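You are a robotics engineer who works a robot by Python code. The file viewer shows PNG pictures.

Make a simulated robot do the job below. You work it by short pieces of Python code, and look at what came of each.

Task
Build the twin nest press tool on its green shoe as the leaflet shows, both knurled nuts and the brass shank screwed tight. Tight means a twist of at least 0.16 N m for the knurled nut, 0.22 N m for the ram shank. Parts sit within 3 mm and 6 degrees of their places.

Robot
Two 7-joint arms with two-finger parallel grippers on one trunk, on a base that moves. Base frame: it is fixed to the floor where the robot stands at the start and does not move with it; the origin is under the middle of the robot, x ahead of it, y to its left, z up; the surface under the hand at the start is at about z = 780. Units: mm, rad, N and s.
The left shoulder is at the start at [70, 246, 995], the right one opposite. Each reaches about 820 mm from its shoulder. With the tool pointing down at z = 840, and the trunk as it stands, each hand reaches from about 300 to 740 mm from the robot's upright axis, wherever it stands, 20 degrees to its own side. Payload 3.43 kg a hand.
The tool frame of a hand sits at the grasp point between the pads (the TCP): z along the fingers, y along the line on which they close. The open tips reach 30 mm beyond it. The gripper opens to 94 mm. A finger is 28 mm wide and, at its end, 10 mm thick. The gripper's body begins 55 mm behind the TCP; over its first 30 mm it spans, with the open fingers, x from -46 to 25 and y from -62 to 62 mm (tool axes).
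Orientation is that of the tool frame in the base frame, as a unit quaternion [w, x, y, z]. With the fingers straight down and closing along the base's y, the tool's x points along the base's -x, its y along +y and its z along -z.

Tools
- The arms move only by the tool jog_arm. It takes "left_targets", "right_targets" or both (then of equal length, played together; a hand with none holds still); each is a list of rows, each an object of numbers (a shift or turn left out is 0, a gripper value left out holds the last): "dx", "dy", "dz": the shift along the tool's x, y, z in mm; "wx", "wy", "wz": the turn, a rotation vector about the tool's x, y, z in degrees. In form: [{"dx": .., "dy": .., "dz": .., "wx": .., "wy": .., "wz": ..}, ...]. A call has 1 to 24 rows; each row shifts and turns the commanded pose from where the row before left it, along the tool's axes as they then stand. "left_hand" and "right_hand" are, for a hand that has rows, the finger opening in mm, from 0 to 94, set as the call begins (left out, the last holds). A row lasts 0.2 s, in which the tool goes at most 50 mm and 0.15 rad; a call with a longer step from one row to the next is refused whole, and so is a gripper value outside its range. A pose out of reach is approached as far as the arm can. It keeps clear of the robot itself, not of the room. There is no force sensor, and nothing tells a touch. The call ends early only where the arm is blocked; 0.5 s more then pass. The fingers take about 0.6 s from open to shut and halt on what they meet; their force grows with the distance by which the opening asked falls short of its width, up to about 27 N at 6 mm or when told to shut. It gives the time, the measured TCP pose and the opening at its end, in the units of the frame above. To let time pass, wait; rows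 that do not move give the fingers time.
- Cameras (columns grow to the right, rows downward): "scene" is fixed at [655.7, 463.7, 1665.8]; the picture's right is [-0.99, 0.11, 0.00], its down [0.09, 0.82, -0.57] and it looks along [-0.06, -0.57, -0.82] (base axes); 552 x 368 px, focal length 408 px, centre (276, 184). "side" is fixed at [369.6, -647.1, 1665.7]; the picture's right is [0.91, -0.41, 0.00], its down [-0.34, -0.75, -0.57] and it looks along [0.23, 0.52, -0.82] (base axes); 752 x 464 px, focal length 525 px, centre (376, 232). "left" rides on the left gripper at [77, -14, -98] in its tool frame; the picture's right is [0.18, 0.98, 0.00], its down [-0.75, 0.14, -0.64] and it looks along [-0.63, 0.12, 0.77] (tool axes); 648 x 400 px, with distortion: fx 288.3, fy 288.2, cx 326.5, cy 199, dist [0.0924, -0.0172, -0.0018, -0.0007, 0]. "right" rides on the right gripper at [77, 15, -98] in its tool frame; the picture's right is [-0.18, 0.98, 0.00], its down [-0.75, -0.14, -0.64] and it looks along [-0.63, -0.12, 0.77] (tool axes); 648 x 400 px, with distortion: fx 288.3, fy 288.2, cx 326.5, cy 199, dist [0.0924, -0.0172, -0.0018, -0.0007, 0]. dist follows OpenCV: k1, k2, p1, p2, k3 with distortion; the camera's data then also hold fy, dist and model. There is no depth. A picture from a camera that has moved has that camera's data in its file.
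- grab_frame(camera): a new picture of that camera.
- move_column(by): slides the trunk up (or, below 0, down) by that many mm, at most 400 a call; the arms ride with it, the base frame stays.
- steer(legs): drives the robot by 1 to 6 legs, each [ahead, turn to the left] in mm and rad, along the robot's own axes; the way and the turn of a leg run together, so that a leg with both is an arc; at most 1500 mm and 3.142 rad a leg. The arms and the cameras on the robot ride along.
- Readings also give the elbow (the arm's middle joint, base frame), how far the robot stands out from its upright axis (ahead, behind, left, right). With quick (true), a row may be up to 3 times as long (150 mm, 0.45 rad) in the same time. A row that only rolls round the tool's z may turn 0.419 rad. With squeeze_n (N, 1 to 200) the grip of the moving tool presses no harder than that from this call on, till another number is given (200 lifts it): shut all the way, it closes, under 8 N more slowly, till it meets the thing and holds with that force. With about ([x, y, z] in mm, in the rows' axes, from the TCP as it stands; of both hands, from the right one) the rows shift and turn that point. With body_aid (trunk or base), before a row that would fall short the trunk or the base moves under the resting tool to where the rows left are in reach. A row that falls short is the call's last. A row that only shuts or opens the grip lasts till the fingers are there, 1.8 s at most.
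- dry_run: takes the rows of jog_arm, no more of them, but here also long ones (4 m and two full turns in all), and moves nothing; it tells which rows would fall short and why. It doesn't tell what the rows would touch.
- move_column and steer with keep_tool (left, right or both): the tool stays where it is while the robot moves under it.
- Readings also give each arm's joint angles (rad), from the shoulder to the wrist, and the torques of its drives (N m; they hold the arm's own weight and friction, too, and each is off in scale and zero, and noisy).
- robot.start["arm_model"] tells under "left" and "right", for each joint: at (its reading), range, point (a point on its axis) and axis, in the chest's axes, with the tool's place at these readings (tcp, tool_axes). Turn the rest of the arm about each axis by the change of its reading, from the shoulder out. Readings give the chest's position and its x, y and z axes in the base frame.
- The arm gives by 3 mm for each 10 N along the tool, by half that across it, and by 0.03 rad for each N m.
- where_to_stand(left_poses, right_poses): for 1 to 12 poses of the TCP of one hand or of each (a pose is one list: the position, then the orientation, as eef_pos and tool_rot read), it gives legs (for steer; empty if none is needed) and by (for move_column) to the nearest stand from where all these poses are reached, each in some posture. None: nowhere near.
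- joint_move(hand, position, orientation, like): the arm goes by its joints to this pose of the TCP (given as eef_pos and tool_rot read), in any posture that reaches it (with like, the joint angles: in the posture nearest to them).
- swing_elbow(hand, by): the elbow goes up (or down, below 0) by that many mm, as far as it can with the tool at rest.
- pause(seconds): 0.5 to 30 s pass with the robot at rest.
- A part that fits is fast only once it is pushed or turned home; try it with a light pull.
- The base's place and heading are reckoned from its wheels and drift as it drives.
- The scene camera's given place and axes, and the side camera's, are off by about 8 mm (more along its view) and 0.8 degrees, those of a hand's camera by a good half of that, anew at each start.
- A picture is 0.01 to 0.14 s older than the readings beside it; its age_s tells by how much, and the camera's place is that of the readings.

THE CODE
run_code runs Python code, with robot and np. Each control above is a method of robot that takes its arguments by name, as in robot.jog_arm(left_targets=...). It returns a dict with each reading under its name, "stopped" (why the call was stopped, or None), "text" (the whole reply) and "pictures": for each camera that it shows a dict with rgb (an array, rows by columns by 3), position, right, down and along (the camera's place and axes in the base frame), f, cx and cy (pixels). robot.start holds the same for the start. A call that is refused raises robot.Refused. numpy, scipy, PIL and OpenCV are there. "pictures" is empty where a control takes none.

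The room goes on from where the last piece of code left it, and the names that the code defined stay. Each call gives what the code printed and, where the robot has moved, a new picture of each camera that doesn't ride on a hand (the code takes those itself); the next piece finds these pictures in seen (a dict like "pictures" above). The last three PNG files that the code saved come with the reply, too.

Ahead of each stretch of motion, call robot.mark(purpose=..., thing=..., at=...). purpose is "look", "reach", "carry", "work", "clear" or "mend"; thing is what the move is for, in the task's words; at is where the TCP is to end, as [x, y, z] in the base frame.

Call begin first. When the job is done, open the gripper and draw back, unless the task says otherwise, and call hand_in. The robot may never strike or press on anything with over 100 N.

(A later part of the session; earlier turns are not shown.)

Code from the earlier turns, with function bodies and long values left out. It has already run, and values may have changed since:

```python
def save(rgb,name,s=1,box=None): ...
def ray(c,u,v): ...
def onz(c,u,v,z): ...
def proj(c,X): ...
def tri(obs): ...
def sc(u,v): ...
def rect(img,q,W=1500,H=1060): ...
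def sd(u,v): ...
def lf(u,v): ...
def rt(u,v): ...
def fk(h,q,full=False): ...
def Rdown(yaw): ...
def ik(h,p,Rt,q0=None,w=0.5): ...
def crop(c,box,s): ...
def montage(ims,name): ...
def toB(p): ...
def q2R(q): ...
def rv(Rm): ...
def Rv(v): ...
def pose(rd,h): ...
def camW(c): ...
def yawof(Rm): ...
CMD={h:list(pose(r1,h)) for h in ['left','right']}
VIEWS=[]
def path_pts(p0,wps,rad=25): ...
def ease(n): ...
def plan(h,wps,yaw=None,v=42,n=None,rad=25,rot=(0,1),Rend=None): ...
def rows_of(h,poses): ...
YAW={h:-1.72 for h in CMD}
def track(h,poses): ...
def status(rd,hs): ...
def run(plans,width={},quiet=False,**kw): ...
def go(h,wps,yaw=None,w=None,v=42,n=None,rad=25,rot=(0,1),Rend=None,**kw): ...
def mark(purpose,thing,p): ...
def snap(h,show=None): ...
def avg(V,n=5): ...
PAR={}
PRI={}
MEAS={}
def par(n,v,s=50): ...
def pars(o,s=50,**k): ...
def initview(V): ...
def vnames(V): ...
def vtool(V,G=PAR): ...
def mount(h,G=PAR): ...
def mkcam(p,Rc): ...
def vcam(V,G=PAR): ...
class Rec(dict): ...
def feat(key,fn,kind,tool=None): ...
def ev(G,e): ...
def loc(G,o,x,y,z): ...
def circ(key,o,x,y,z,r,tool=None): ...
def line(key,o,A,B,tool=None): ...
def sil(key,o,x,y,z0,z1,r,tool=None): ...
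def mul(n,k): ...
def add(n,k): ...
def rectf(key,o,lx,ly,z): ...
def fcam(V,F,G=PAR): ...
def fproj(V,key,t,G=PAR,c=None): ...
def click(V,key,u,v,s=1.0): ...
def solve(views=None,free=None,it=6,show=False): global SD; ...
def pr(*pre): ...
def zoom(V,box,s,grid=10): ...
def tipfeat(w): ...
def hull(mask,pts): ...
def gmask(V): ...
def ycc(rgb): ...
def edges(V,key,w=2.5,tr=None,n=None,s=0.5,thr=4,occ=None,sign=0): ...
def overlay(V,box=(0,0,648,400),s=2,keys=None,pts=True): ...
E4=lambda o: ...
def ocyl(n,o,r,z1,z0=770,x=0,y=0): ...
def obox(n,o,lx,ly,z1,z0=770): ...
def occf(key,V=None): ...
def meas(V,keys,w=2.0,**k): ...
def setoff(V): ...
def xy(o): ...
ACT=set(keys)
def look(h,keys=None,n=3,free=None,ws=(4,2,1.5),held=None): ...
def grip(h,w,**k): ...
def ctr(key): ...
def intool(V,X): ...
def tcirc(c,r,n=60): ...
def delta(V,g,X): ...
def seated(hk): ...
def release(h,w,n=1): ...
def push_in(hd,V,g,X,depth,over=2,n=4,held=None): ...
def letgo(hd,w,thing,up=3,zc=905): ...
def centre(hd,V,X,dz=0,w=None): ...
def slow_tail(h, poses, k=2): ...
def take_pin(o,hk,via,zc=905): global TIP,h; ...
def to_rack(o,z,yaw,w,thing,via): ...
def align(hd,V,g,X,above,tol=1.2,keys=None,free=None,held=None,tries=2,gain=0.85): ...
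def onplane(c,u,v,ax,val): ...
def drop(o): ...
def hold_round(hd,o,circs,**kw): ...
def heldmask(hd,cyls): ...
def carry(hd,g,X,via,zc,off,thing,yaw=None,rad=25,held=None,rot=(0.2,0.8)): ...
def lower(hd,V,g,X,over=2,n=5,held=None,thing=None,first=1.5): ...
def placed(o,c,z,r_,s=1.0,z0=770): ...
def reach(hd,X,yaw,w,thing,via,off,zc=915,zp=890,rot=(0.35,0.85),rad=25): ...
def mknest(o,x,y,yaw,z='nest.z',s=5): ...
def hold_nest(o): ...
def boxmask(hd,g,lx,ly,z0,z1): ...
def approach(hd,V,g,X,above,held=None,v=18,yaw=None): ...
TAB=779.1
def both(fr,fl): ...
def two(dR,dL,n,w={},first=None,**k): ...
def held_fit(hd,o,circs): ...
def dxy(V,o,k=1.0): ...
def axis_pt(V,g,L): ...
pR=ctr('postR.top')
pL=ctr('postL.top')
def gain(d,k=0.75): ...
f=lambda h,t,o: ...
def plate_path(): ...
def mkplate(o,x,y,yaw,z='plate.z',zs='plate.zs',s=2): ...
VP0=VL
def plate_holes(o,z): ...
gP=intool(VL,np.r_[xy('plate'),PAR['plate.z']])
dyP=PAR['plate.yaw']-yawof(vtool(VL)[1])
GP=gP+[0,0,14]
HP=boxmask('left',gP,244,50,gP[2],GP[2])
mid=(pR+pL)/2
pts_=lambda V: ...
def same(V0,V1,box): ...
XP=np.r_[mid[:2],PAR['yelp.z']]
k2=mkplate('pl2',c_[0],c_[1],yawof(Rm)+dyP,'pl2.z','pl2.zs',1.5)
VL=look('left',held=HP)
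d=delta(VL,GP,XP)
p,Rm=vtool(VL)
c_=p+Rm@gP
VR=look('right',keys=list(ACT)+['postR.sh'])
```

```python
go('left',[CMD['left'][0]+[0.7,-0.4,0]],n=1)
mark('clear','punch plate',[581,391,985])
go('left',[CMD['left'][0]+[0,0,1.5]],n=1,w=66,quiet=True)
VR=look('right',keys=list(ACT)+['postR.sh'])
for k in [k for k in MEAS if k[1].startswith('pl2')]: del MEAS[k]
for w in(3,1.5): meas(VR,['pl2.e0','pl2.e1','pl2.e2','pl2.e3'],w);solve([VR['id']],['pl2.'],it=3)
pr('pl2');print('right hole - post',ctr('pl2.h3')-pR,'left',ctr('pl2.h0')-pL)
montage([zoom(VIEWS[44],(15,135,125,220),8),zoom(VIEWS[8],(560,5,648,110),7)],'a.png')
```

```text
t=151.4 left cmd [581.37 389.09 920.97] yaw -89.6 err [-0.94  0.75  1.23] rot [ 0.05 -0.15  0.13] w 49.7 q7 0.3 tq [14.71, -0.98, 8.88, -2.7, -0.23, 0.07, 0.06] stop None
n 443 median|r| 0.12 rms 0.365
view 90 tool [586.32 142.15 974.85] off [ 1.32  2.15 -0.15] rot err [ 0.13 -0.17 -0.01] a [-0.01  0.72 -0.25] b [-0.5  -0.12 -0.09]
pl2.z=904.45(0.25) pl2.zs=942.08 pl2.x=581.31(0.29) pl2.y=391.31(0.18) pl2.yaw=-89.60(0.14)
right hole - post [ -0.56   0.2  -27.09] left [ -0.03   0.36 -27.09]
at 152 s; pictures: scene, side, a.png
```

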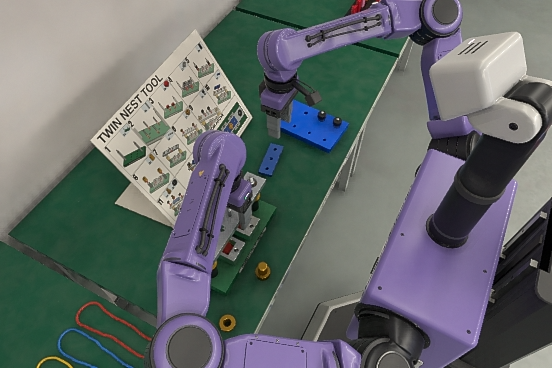

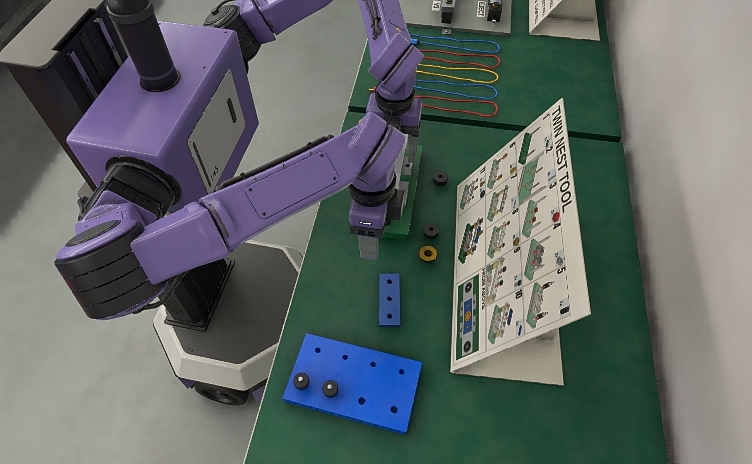

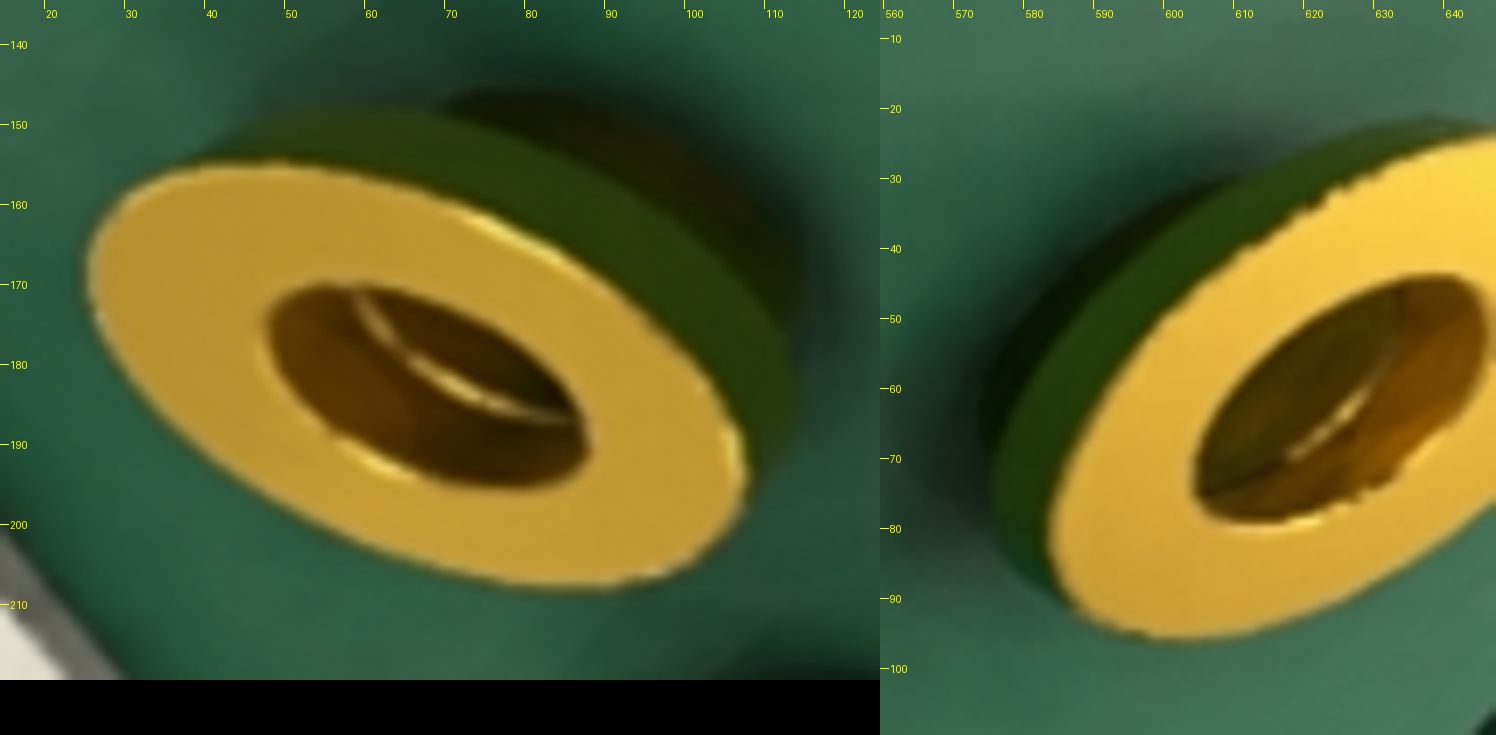

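```python
par('bush.zf',791,3);circ('bushR.f','bushR',0,0,'bush.zf','bush.r')
for w in(4,1.5):
    for i in(42,43,44): edges(VIEWS[i],'bushR.f',w=w,tr='near',thr=2)
    solve([42,43,44],['bush.zf'],it=3)
pr('bush.z')
for k in [k for k in MEAS if k[1]=='bushR.f']: del MEAS[k]
PL2=['pl2.e0','pl2.e1','pl2.e2','pl2.e3','pl2.h1','pl2.h2'];ocyl('pl2.st','pl2',4,add('pl2.z',35),'pl2.z')
for k in('x','y','yaw','z'): PRI['pl2.'+k]=(PAR['pl2.'+k],1)
ACT.update(PL2)
tR=np.r_[xy('bushR'),852];tL=np.r_[xy('bushL'),852];oR=np.array([1.5,1.5,0]);oL=np.array([1.0,0,1]);cR=CMD['right'][0];cL=CMD['left'][0]
mark('reach','brass bushes',np.r_[xy('bushR'),822])
pl=both(lambda n:plan('right',[[655,185,975],np.r_[tR[:2]-oR[:2],950],tR-oR],yaw=60,n=n,rad=25,rot=(0,0.65)),lambda n:plan('left',[np.r_[cL[:2],985],np.r_[tL[:2]-oL[:2],980],tL-oL],yaw=-60,n=n,rad=25,rot=(0.2,0.65)))
pl={h:slow_tail(h,p,1) for h,p in pl.items()}
t_=robot.dry_run(right_targets=rows_of('right',pl['right']),left_targets=rows_of('left',pl['left']))['text'];print(len(pl['left']),t_)
if t_.startswith('every'):
    run(pl,{'right':50,'left':54})
    VR=look('right');VL=look('left')
    print(intool(VR,np.r_[xy('bushR'),PAR['bush.z']]),intool(VL,np.r_[xy('bushL'),PAR['bush.z']]))
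    overlay(VR).save('a.png');overlay(VL).save('b.png')
```

```text
bush.z=798.77 bush.zf=791.66(0.05)
14 every row is in reach
t=155.7 right cmd [678.15 229.97 852.  ] yaw 60.0 err [2.46 2.84 1.6 ] rot [ 0.25 -0.07  0.  ] w 49.6 q7 0.389 tq [18.21, 0.07, 7.5, -2.74, 0.02, 0.07, 0.03] stop None
t=155.7 left cmd [490.43 569.02 851.  ] yaw -60.0 err [-0.8  -0.82  1.5 ] rot [ 0.19  0.31 -0.03] w 54.0 q7 0.625 tq [9.02, -4.96, 7.71, -1.83, -0.09, -0.07, 0.06] stop None
n 276 median|r| 0.151 rms 0.502
view 91 tool [679.89 232.47 853.39] off [1.74 2.51 1.39] rot err [ 0.11 -0.11 -0.07] a [0.71 0.33 0.21] b [1.08 0.53 1.63]
n 103 median|r| 0.125 rms 0.212
view 92 tool [490.07 568.81 852.72] off [-0.36 -0.21  1.72] rot err [ 0.05  0.15 -0.02] a [-0.43 -0.61 -0.22] b [-0.68 -1.16 -1.97]
[ 1.14 -0.26 54.62] [-0.61  1.38 53.95]
at 156 s; pictures: scene, side, a.png, b.png
```

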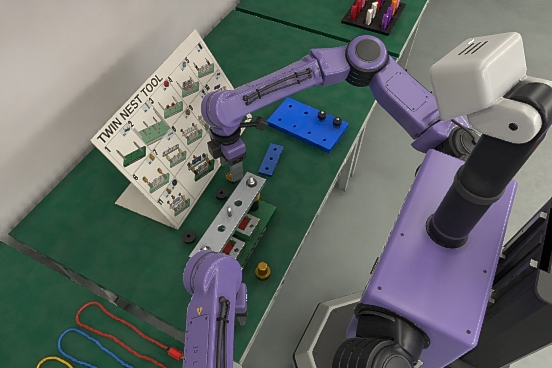

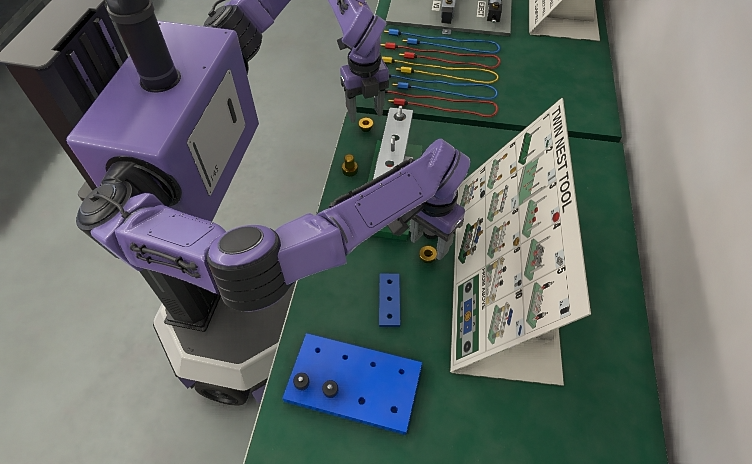

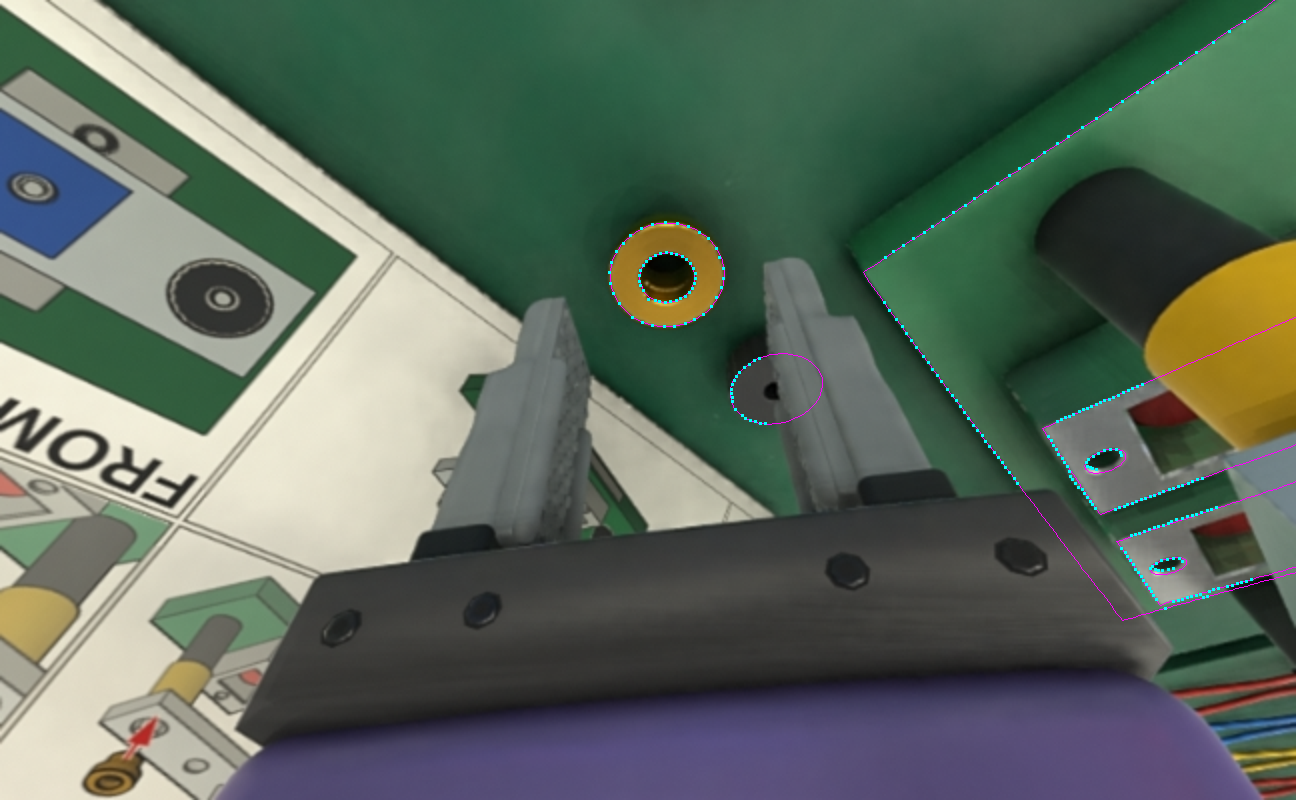

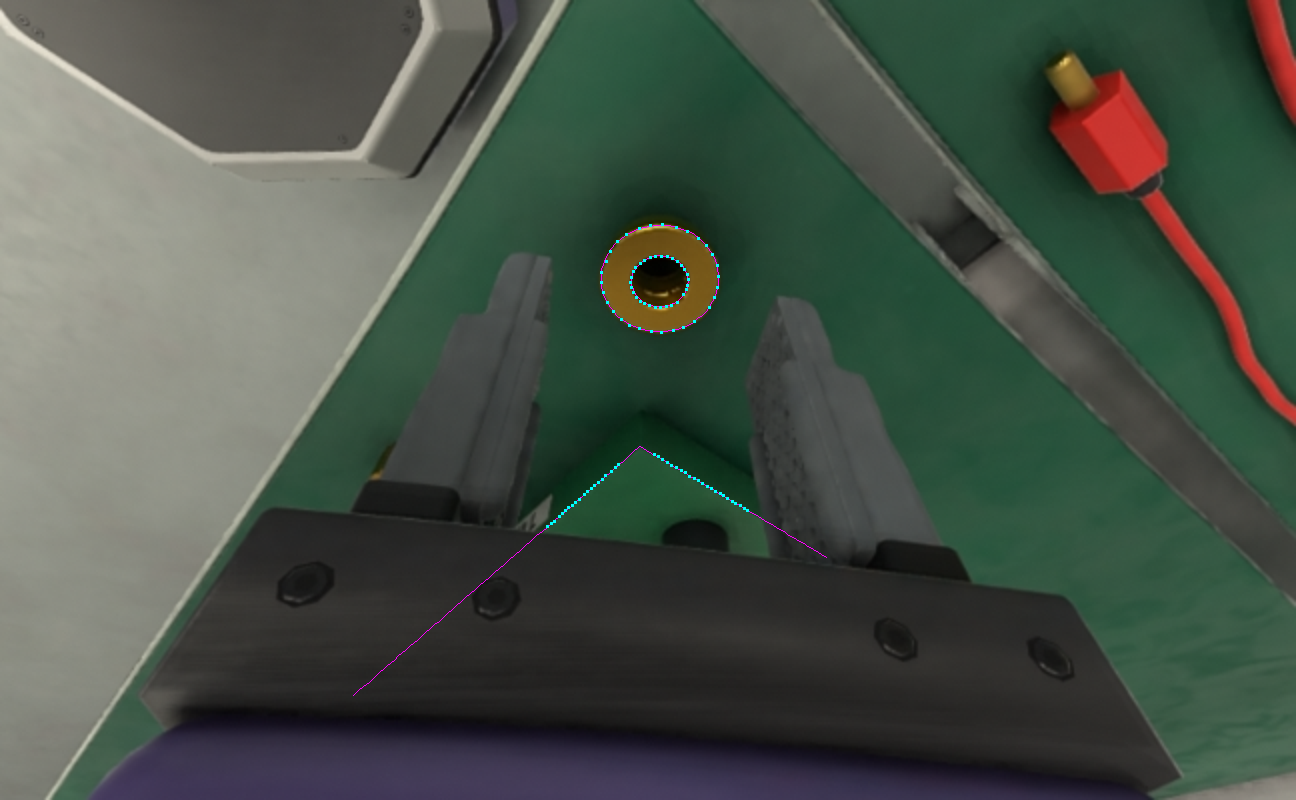

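```python
dR=gain(np.r_[xy('bushR'),822.2]-vtool(VR)[0]);dL=gain(np.r_[xy('bushL'),822.2]-vtool(VL)[0])
two(dR,dL,5,{'right':46,'left':46},first=8,quiet=True)
two(np.zeros(3),np.zeros(3),1,{'right':0,'left':0},quiet=True);drop('bushR');drop('bushL')
VR,gR=held_fit('right','bushR',[('bush.z','bush.r'),('bush.z','bush.rh')]);VL,gL=held_fit('left','bushL',[('bush.z','bush.r'),('bush.z','bush.rh')])
a=[overlay(VR,(280,100,400,220),4),overlay(VL,(270,100,390,220),4)]
GR_=axis_pt(VR,gR,PAR['bush.z']-TAB);GL_=axis_pt(VL,gL,PAR['bush.z']-TAB);print(GR_,GL_)
HR=heldmask('right',[(gR,17,gR[2],GR_[2])]);HL=heldmask('left',[(gL,17,gL[2],GL_[2])])
oR=np.array([1.5,1.3,0]);oL=np.array([0.2,0,0.5])
tR=pR+[0,0,8]-CMD['right'][1]@GR_;tL=pL+[0,0,8]-CMD['left'][1]@GL_
mark('carry','brass bushes',np.r_[pR[:2],935])
f=lambda h,t,o:(lambda n:plan(h,[np.r_[CMD[h][0][:2],t[2]+10],np.r_[t[:2]-o[:2],t[2]+10],t-o],n=n,rad=40))
pl=both(f('right',tR,oR),f('left',tL,oL));run({h:slow_tail(h,p,1) for h,p in pl.items()})
ACT.update(['postR.sh','postL.sh'])
VR=look('right',held=HR);VL=look('left',held=HL);print(delta(VR,GR_,pR),delta(VL,GL_,pL))
montage(a+[zoom(VR,(280,100,400,220),4),zoom(VL,(270,100,390,220),4)],'c.png');overlay(VR).save('a.png');overlay(VL).save('b.png')
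```

```text
n 254 median|r| 0.134 rms 0.453
view 93 tool [679.31 231.46 821.21] off [1.34 2.25 0.4 ] rot err [ 0.08 -0.1  -0.08] a [-0.36  0.22  1.49] b [0.98 0.26 0.99]
right grip [ 0.02  0.18 22.44] shifted [-0.47  0.1 ] w 33.1
n 69 median|r| 0.112 rms 0.331
view 94 tool [490.53 569.13 821.1 ] off [-0.92 -0.05  0.62] rot err [ 0.11  0.26 -0.07] a [0.89 0.89 0.3 ] b [-1.01  0.48 -0.99]
left grip [-0.84  0.03 22.32] shifted [-0.56 -0.55] w 32.4
[ 0.06  0.2  42.11] [-0.91  0.09 41.99]
t=160.5 right cmd [581.26 291.68 980.65] yaw 60.0 err [-0.37  0.65  1.35] rot [ 0.08 -0.08  0.  ] w 33.1 q7 0.681 tq [15.36, 1.7, 6.82, -5.3, 0.12, -0.04, -0.02] stop None
t=160.5 left cmd [579.91 489.78 980.03] yaw -60.0 err [0.03 0.69 0.97] rot [ 0.03  0.11 -0.03] w 32.4 q7 0.674 tq [13.64, -2.62, 7.84, -3.59, -0.08, -0.12, 0.09] stop None
n 295 median|r| 0.127 rms 0.334
view 95 tool [581.41 293.34 982.19] off [0.15 1.66 1.55] rot err [ 0.09 -0.09 -0.05] a [-0.52 -1.01 -0.19] b [ 1.54 -1.77 -0.55]
n 303 median|r| 0.133 rms 0.66
view 96 tool [579.97 490.29 980.5 ] off [0.06 0.51 0.47] rot err [-0.18  0.09  0.02] a [-0.03  0.18  0.5 ] b [ 0.04 -1.35 -1.15]
[ 1.28 -0.43 -9.55] [ 0.21 -0.37 -7.97]
at 161 s; pictures: scene, side, c.png, a.png, b.png
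```

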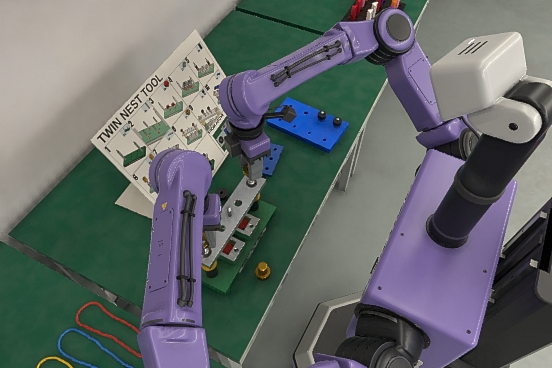

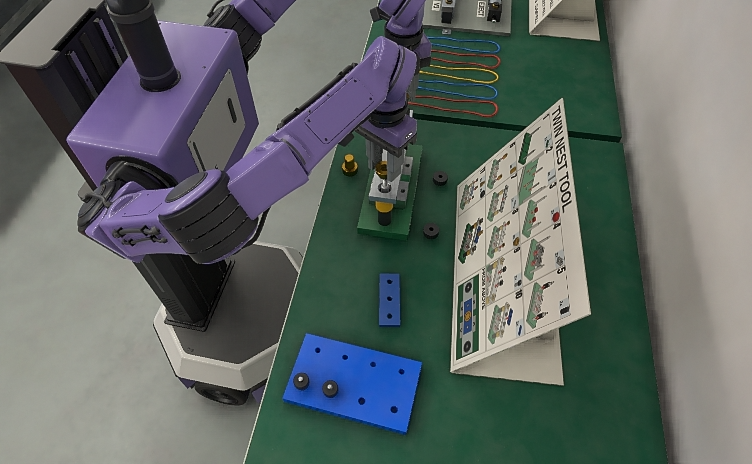

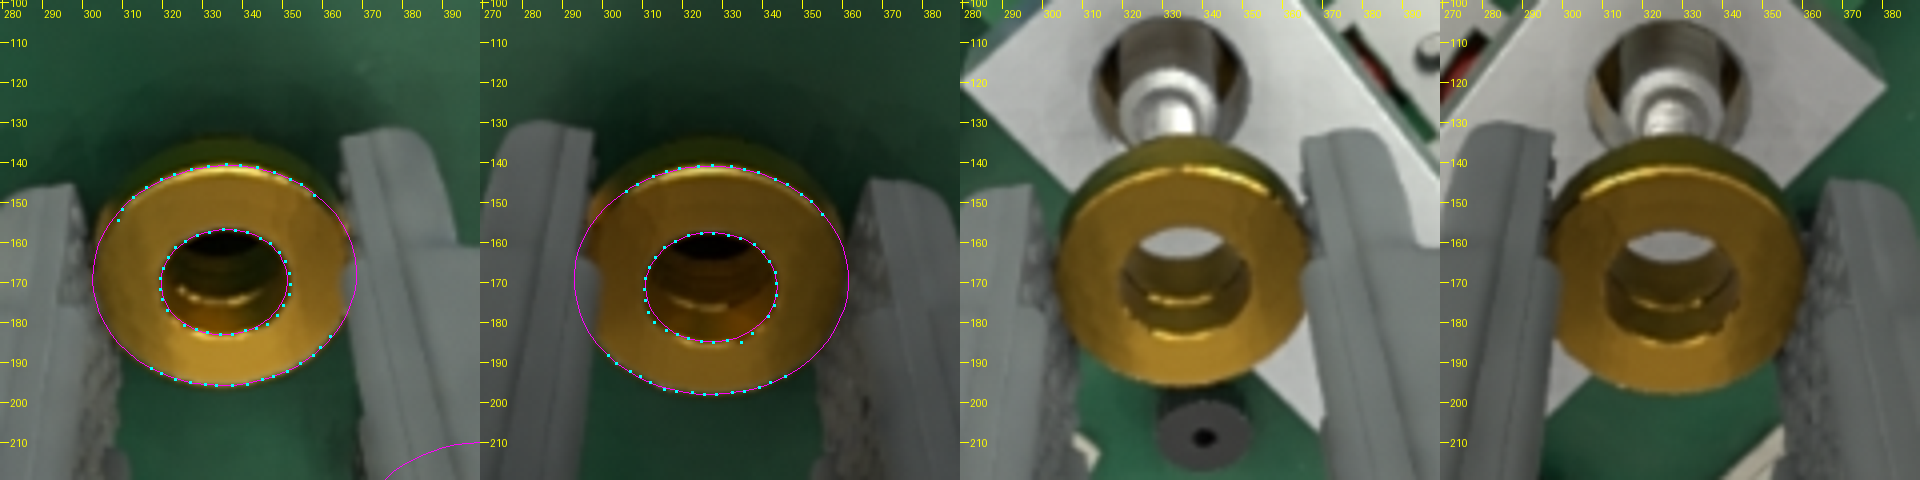

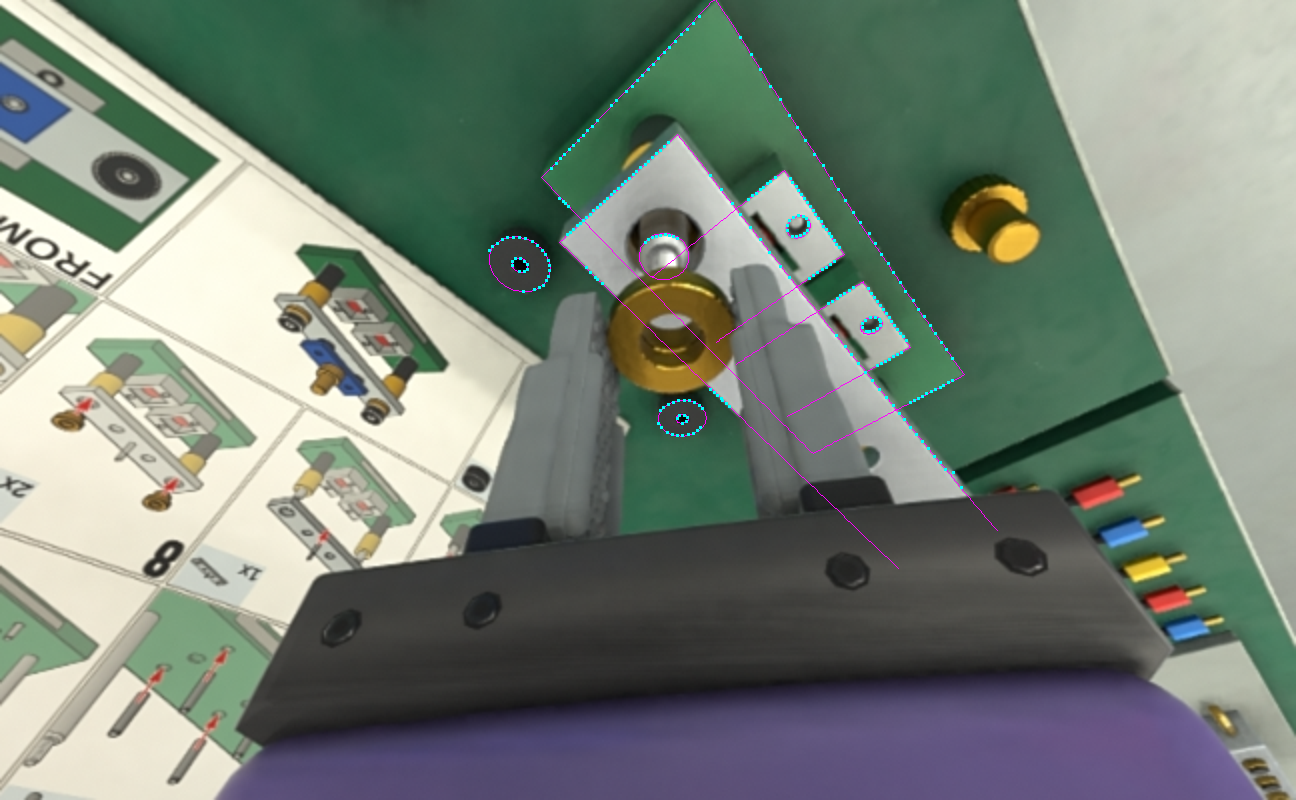

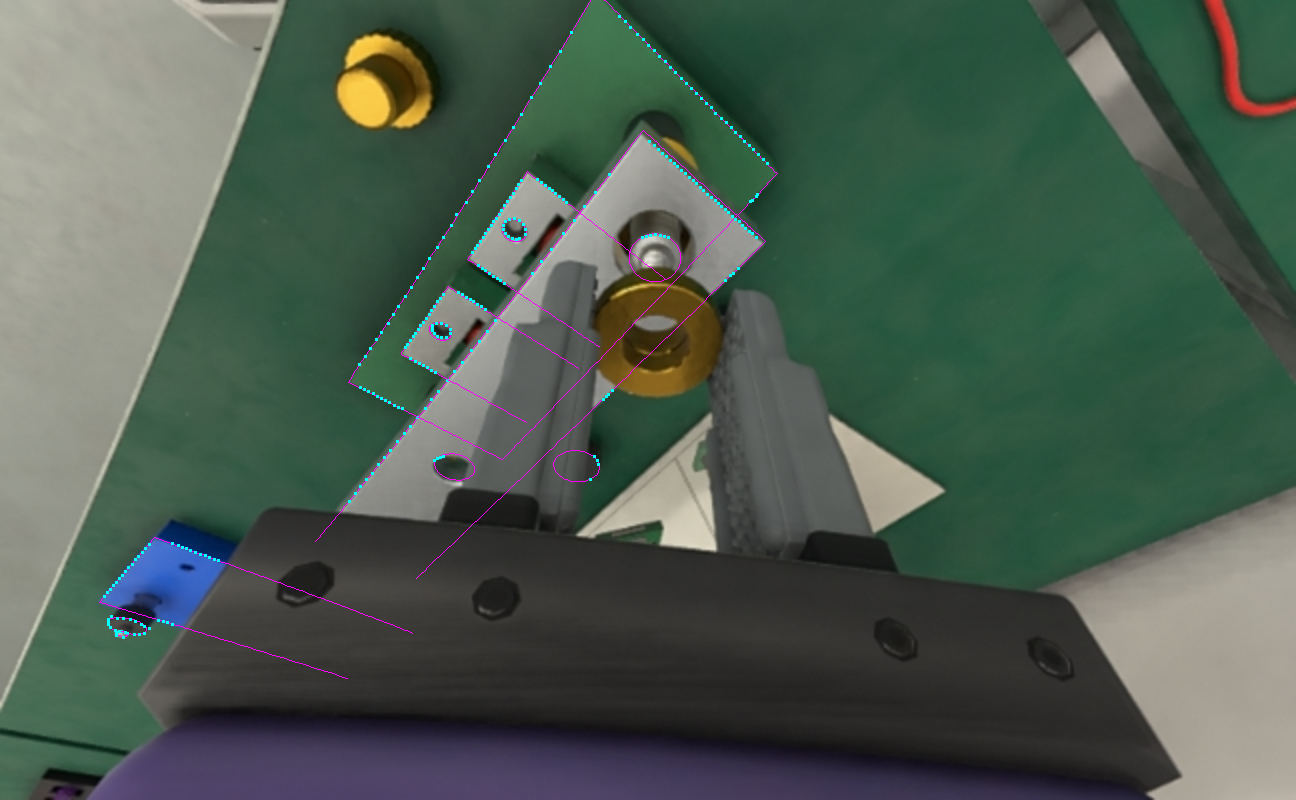

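```python
ids=[VR['id'],VL['id']]
for w in(2.5,1.5):
    meas(VR,ACT,w);meas(VL,ACT,w);solve(ids,['v%d.'%i for i in ids]+['pl2.'],it=3,show=True)
pr('pl2');print('right hole - post',ctr('pl2.h3')-pR,'left',ctr('pl2.h0')-pL)
sR=np.r_[pR[:2],915.5];sL=np.r_[pL[:2],915.5];print(delta(VR,GR_,sR),delta(VL,GL_,sL))
two(gain(delta(VR,GR_,sR),.7),gain(delta(VL,GL_,sL),.7),4,first=3,quiet=True)
ACT.discard('postR.sh');ACT.discard('postL.sh')
VR=look('right',held=HR);VL=look('left',held=HL);print(delta(VR,GR_,sR),delta(VL,GL_,sL))
montage([zoom(VR,(280,100,400,220),6),zoom(VL,(270,100,390,220),6)],'c.png')
```

```text
n 597 median|r| 0.117 rms 0.407
n 599 median|r| 0.102 rms 0.323
pl2.z=905.38(0.24) pl2.zs=942.08 pl2.x=581.13(0.11) pl2.y=390.46(0.07) pl2.yaw=-89.65(0.04)
right hole - post [ -0.82  -0.65 -26.16] left [ -0.12  -0.49 -26.16]
[  1.29   0.13 -24.44] [  0.2   -0.35 -23.28]
n 300 median|r| 0.115 rms 0.332
view 97 tool [581.96 292.71 956.98] off [-0.2   0.94  0.77] rot err [ 0.21 -0.1  -0.01] a [-0.03  0.94 -0.28] b [1.05 1.   0.49]
n 308 median|r| 0.102 rms 0.33
view 98 tool [580.58 488.62 956.45] off [ 0.53 -0.92 -0.3 ] rot err [-0.1   0.09 -0.01] a [ 0.01  0.36 -0.45] b [-0.45 -0.96 -1.75]
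[0.72 0.12 0.63] [-0.41  1.24  1.04]
at 162 s; pictures: scene, side, c.png
```

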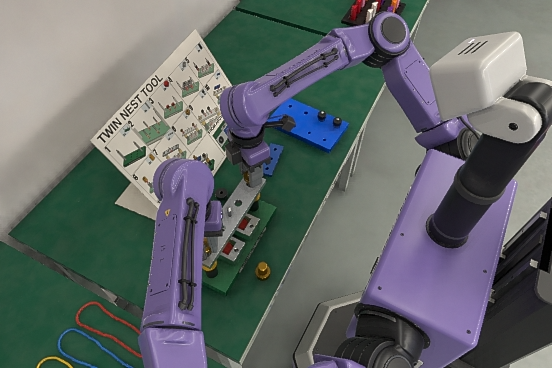

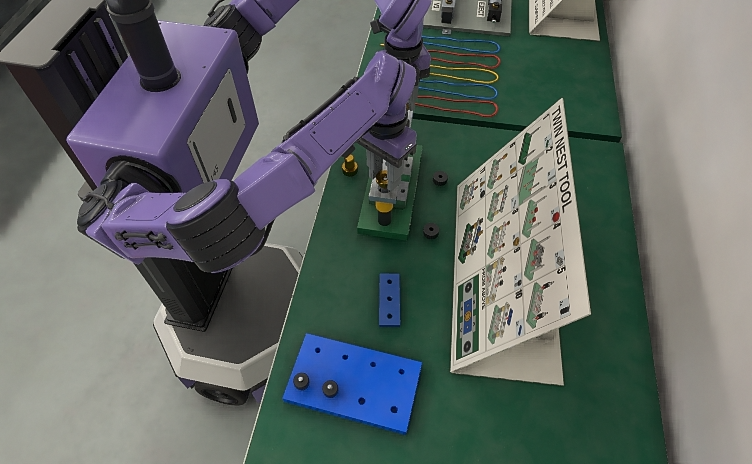

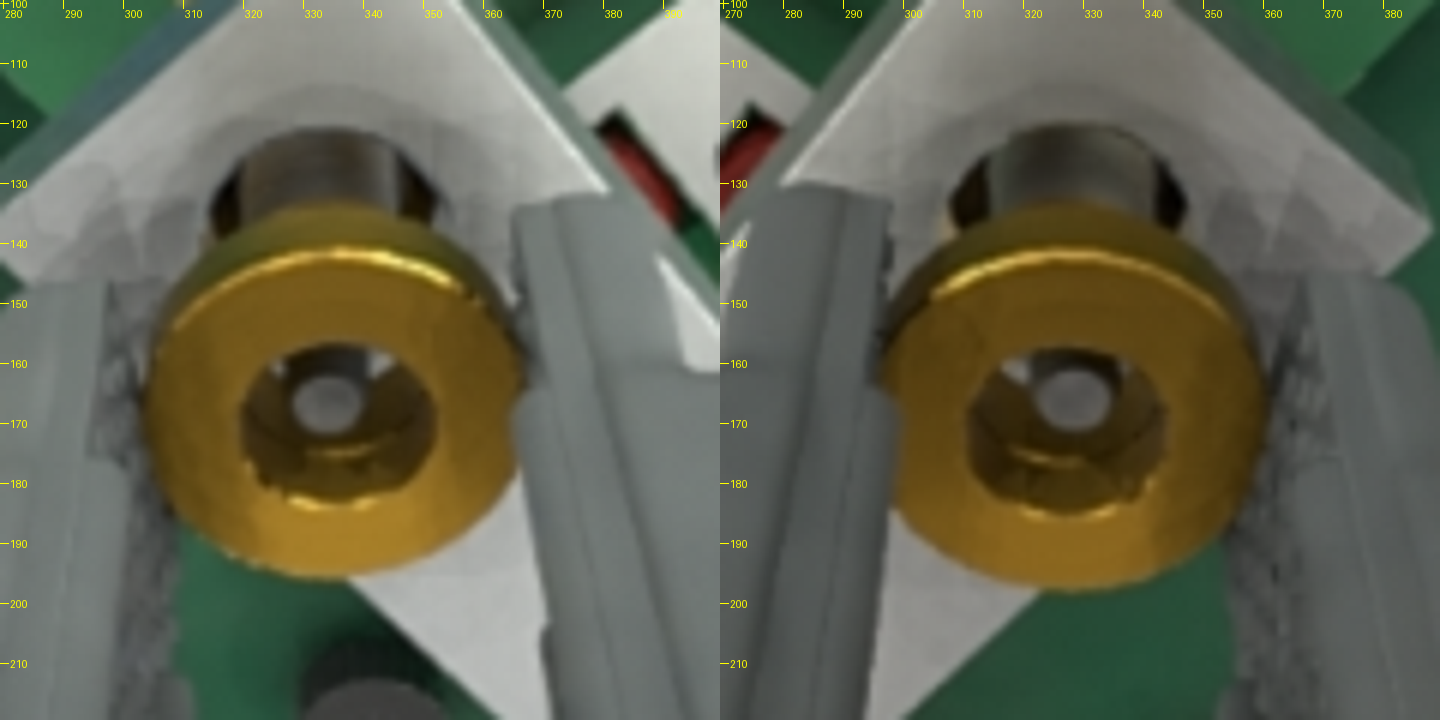

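```python
mark('work','brass bushes',np.r_[pR[:2],935])
sR=np.r_[pR[:2],901];sL=np.r_[pL[:2],901]
two(gain(delta(VR,GR_,sR),.8),gain(delta(VL,GL_,sL),.8),5,first=0.8)
VR=look('right',held=HR,free=['pl2.x','pl2.y']);VL=look('left',held=HL,free=['pl2.x','pl2.y']);eR,eL=delta(VR,GR_,sR),delta(VL,GL_,sL);print(eR,eL)
a=[zoom(VR,(280,100,400,220),4),zoom(VL,(270,100,390,220),4)]
if eR[2]>-2 and eL[2]>-2:
    qR=np.r_[pR[:2],892.5];qL=np.r_[pL[:2],892.5]
    two(gain(delta(VR,GR_,qR),.5)-[0,0,1.5],gain(delta(VL,GL_,qL),.5)-[0,0,1.5],3)
    VR=look('right',held=HR,free=['pl2.x','pl2.y']);VL=look('left',held=HL,free=['pl2.x','pl2.y']);print(delta(VR,GR_,qR),delta(VL,GL_,qL))
pr('pl2');montage(a+[zoom(VR,(280,100,400,220),4),zoom(VL,(270,100,390,220),4)],'c.png')
```

```text
t=163.2 right cmd [582.74 291.86 942.33] yaw 60.0 err [-0.87  2.22  2.97] rot [ 0.08  0.08 -0.02] w 33.1 q7 0.67 tq [15.01, 1.18, 5.95, -5.37, -0.72, -0.16, 0.01] stop None
t=163.2 left cmd [579.73 490.53 943.29] yaw -60.0 err [ 0.85 -0.12 -0.99] rot [-0.09  0.14 -0.03] w 32.4 q7 0.654 tq [14.05, -2.04, 7.95, -2.25, 0.07, -0.42, 0.14] stop None
n 315 median|r| 0.109 rms 0.343
view 99 tool [583.35 292.88 945.3 ] off [0.61 1.01 2.97] rot err [ 0.18  0.14 -0.04] a [-1.48  1.21 -0.  ] b [ 3.01 -0.44  0.2 ]
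n 324 median|r| 0.093 rms 0.321
view 100 tool [579.93 490.37 943.22] off [ 0.2  -0.16 -0.07] rot err [-0.15  0.07  0.03] a [ 0.65  0.04 -0.92] b [-0.9  -1.09 -1.2 ]
[-0.49 -0.03 -2.2 ] [ 0.23 -0.48 -0.23]
pl2.z=905.38 pl2.zs=942.08 pl2.x=581.45(0.14) pl2.y=390.49(0.09) pl2.yaw=-89.42(0.08)
at 163 s; pictures: scene, side, c.png
```

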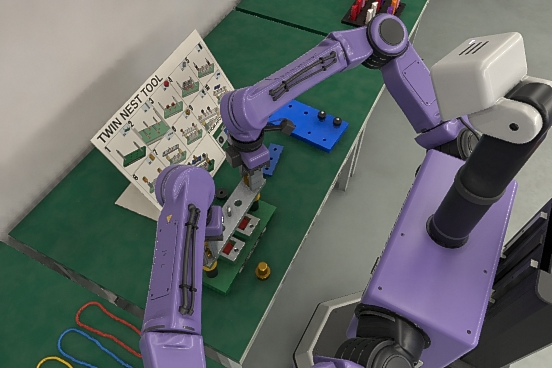

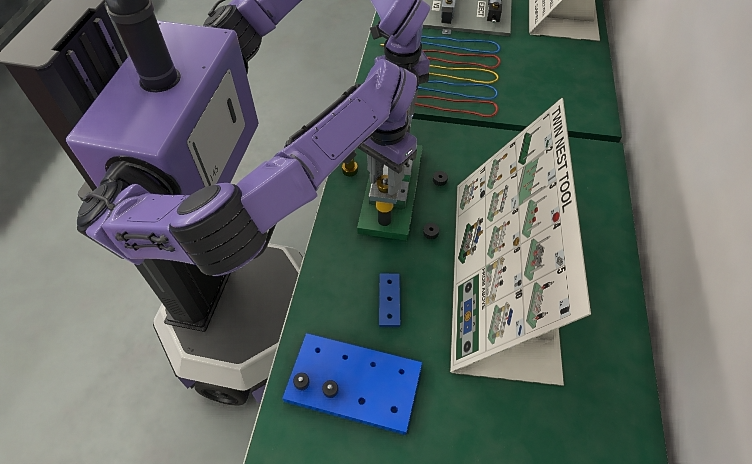

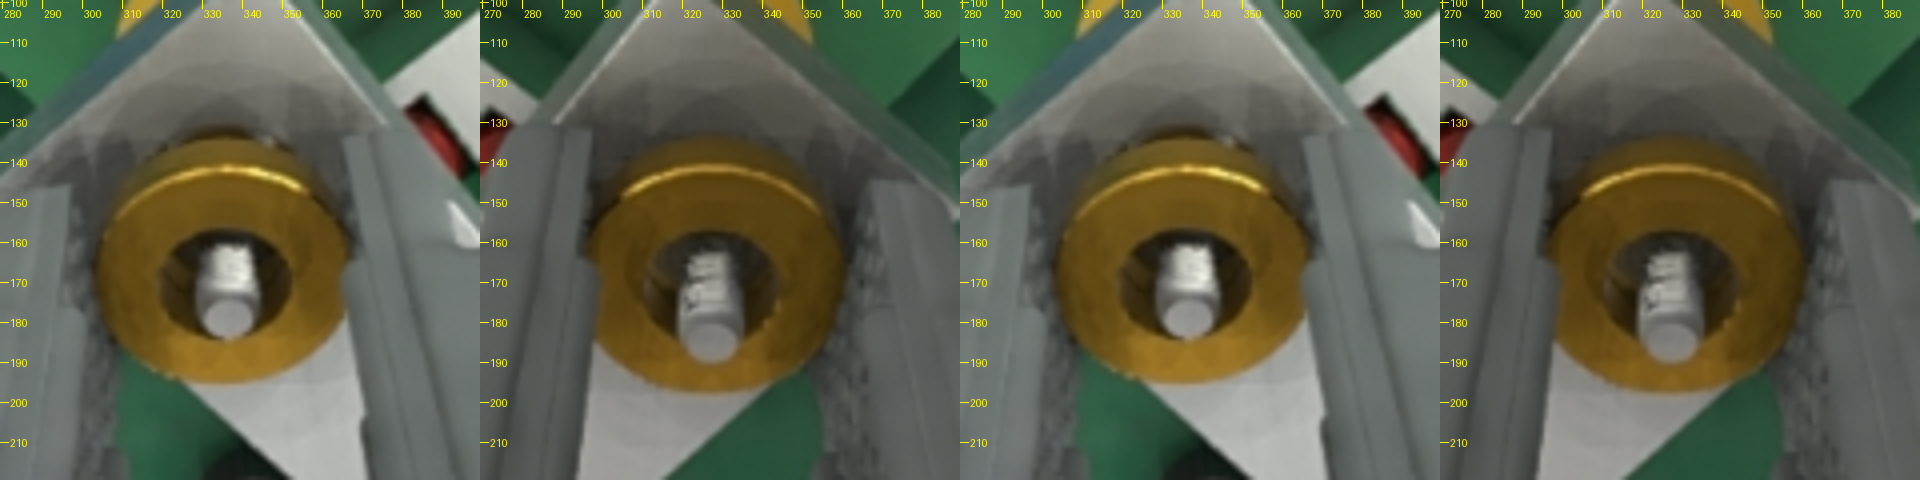

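```python
two(np.array([-0.7,0,-4.0]),np.array([0.15,-0.3,-5.0]),3)
qR=np.r_[pR[:2],892.5];qL=np.r_[pL[:2],892.5]
VR=look('right',held=HR,free=['pl2.x','pl2.y']);pr('pl2');VL=look('left',held=HL,free=['pl2.x','pl2.y']);print(delta(VR,GR_,qR),delta(VL,GL_,qL))
pr('pl2');montage([zoom(VR,(280,100,400,220),6),zoom(VL,(270,100,390,220),6)],'c.png')
```

```text
t=164.2 right cmd [582.04 291.86 938.33] yaw 60.0 err [-0.27  0.95  0.57] rot [ 0.    0.   -0.02] w 33.1 q7 0.67 tq [15.07, 0.75, 6.77, -5.73, -0.48, 0.03, -0.01] stop None
t=164.2 left cmd [579.88 490.23 938.29] yaw -60.0 err [-0.44  0.98 -0.19] rot [ 0.03  0.11 -0.03] w 32.4 q7 0.653 tq [13.19, -1.97, 7.83, -2.47, 0.0, -0.19, 0.13] stop None
n 326 median|r| 0.123 rms 0.373
view 101 tool [583.25 293.21 939.57] off [1.21 1.35 1.24] rot err [ 0.07  0.02 -0.05] a [-1.48 -0.4  -0.67] b [ 0.78 -0.28  0.21]
pl2.z=905.38 pl2.zs=942.08 pl2.x=581.57(0.13) pl2.y=391.05(0.14) pl2.yaw=-89.37(0.08)
n 331 median|r| 0.093 rms 0.37
view 102 tool [579.84 490.12 938.87] off [-0.03 -0.12  0.57] rot err [-0.09  0.08  0.02] a [-0.41  1.1  -0.77] b [-1.27 -1.09 -1.46]
[-0.48 -0.28 -4.96] [ 0.33 -0.27 -4.37]
pl2.z=905.38 pl2.zs=942.08 pl2.x=581.53(0.14) pl2.y=390.56(0.09) pl2.yaw=-89.34(0.08)
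at 164 s; pictures: scene, side, c.png
```

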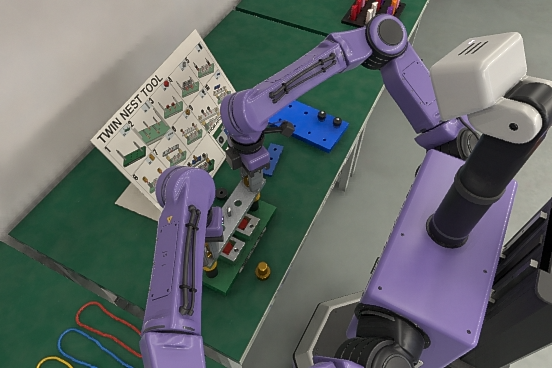

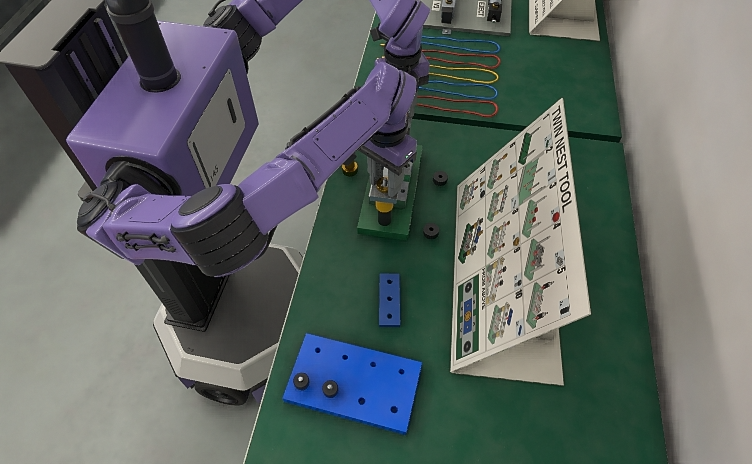

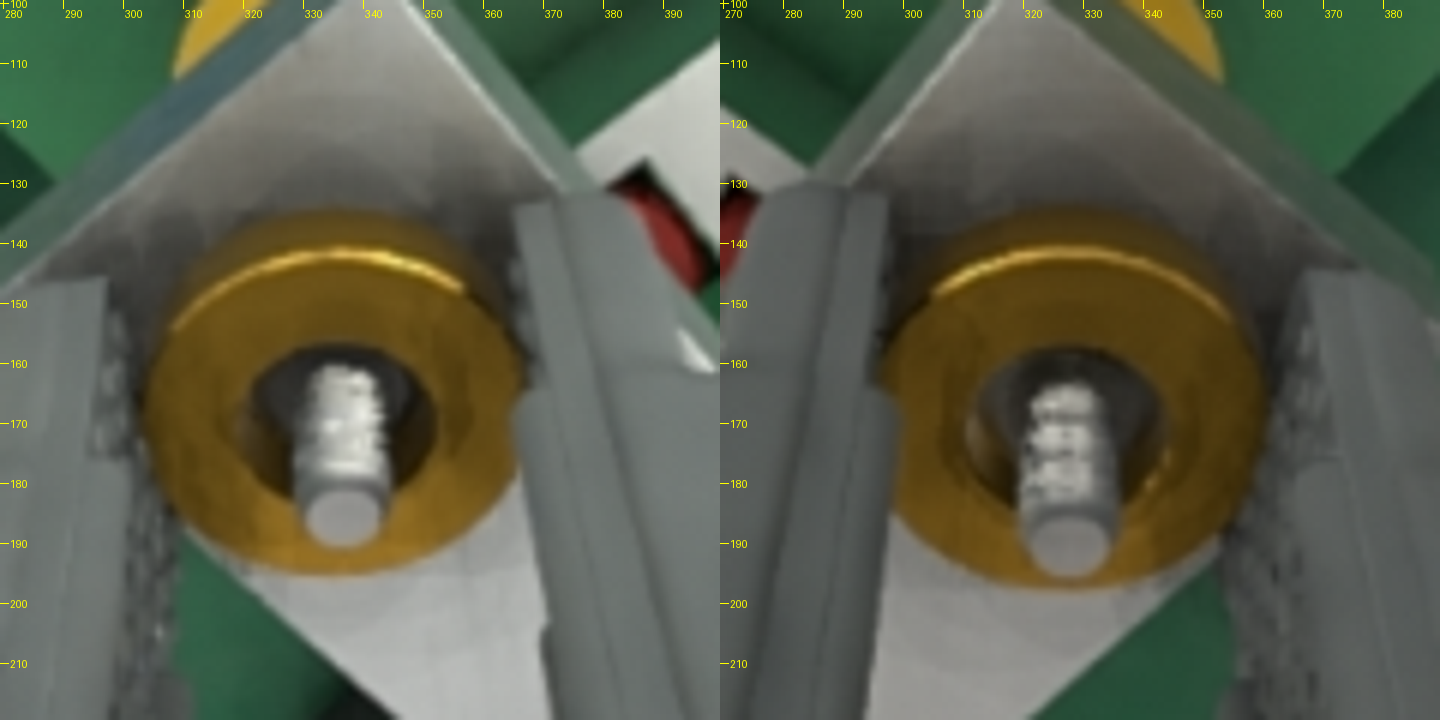

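```python
two(np.array([-0.4,-0.1,-5.3]),np.array([0.15,-0.1,-5.3]),2)
VR=look('right',held=HR,free=['pl2.x','pl2.y']);VL=look('left',held=HL,free=['pl2.x','pl2.y']);print(delta(VR,GR_,qR),delta(VL,GL_,qL))
print('flange tops',(vtool(VR)[0]+vtool(VR)[1]@gR)[2],(vtool(VL)[0]+vtool(VL)[1]@gL)[2])
pr('pl2');montage([zoom(VR,(280,100,400,220),6),zoom(VL,(270,100,390,220),6)],'c.png')
```

```text
t=164.9 right cmd [581.64 291.76 933.03] yaw 60.0 err [0.35 1.44 3.37] rot [ 0.16  0.01 -0.13] w 33.1 q7 0.668 tq [13.73, -0.13, 5.83, -3.82, 0.16, -0.04, 0.03] stop None
t=164.9 left cmd [580.03 490.13 932.99] yaw -60.0 err [-0.28  0.8   3.01] rot [ 0.03  0.11 -0.03] w 32.4 q7 0.651 tq [12.51, -3.15, 6.51, -1.57, 0.08, -0.16, 0.08] stop None
n 332 median|r| 0.117 rms 0.366
view 103 tool [583.18 293.12 936.01] off [1.54 1.36 2.97] rot err [ 0.12 -0.07 -0.07] a [-1.19  0.07  0.39] b [ 0.48 -0.02 -0.43]
n 329 median|r| 0.099 rms 0.335
view 104 tool [579.88 490.11 936.13] off [-0.14 -0.02  3.13] rot err [-0.03 -0.03  0.  ] a [-0.14  0.83 -0.13] b [-0.76 -1.15 -0.87]
[-0.47 -0.23 -1.4 ] [ 0.21 -0.31 -1.63]
flange tops 913.5686208552232 913.8034523635042
pl2.z=905.38 pl2.zs=942.08 pl2.x=581.41(0.14) pl2.y=390.64(0.09) pl2.yaw=-89.31(0.07)
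at 165 s; pictures: scene, side, c.png
```

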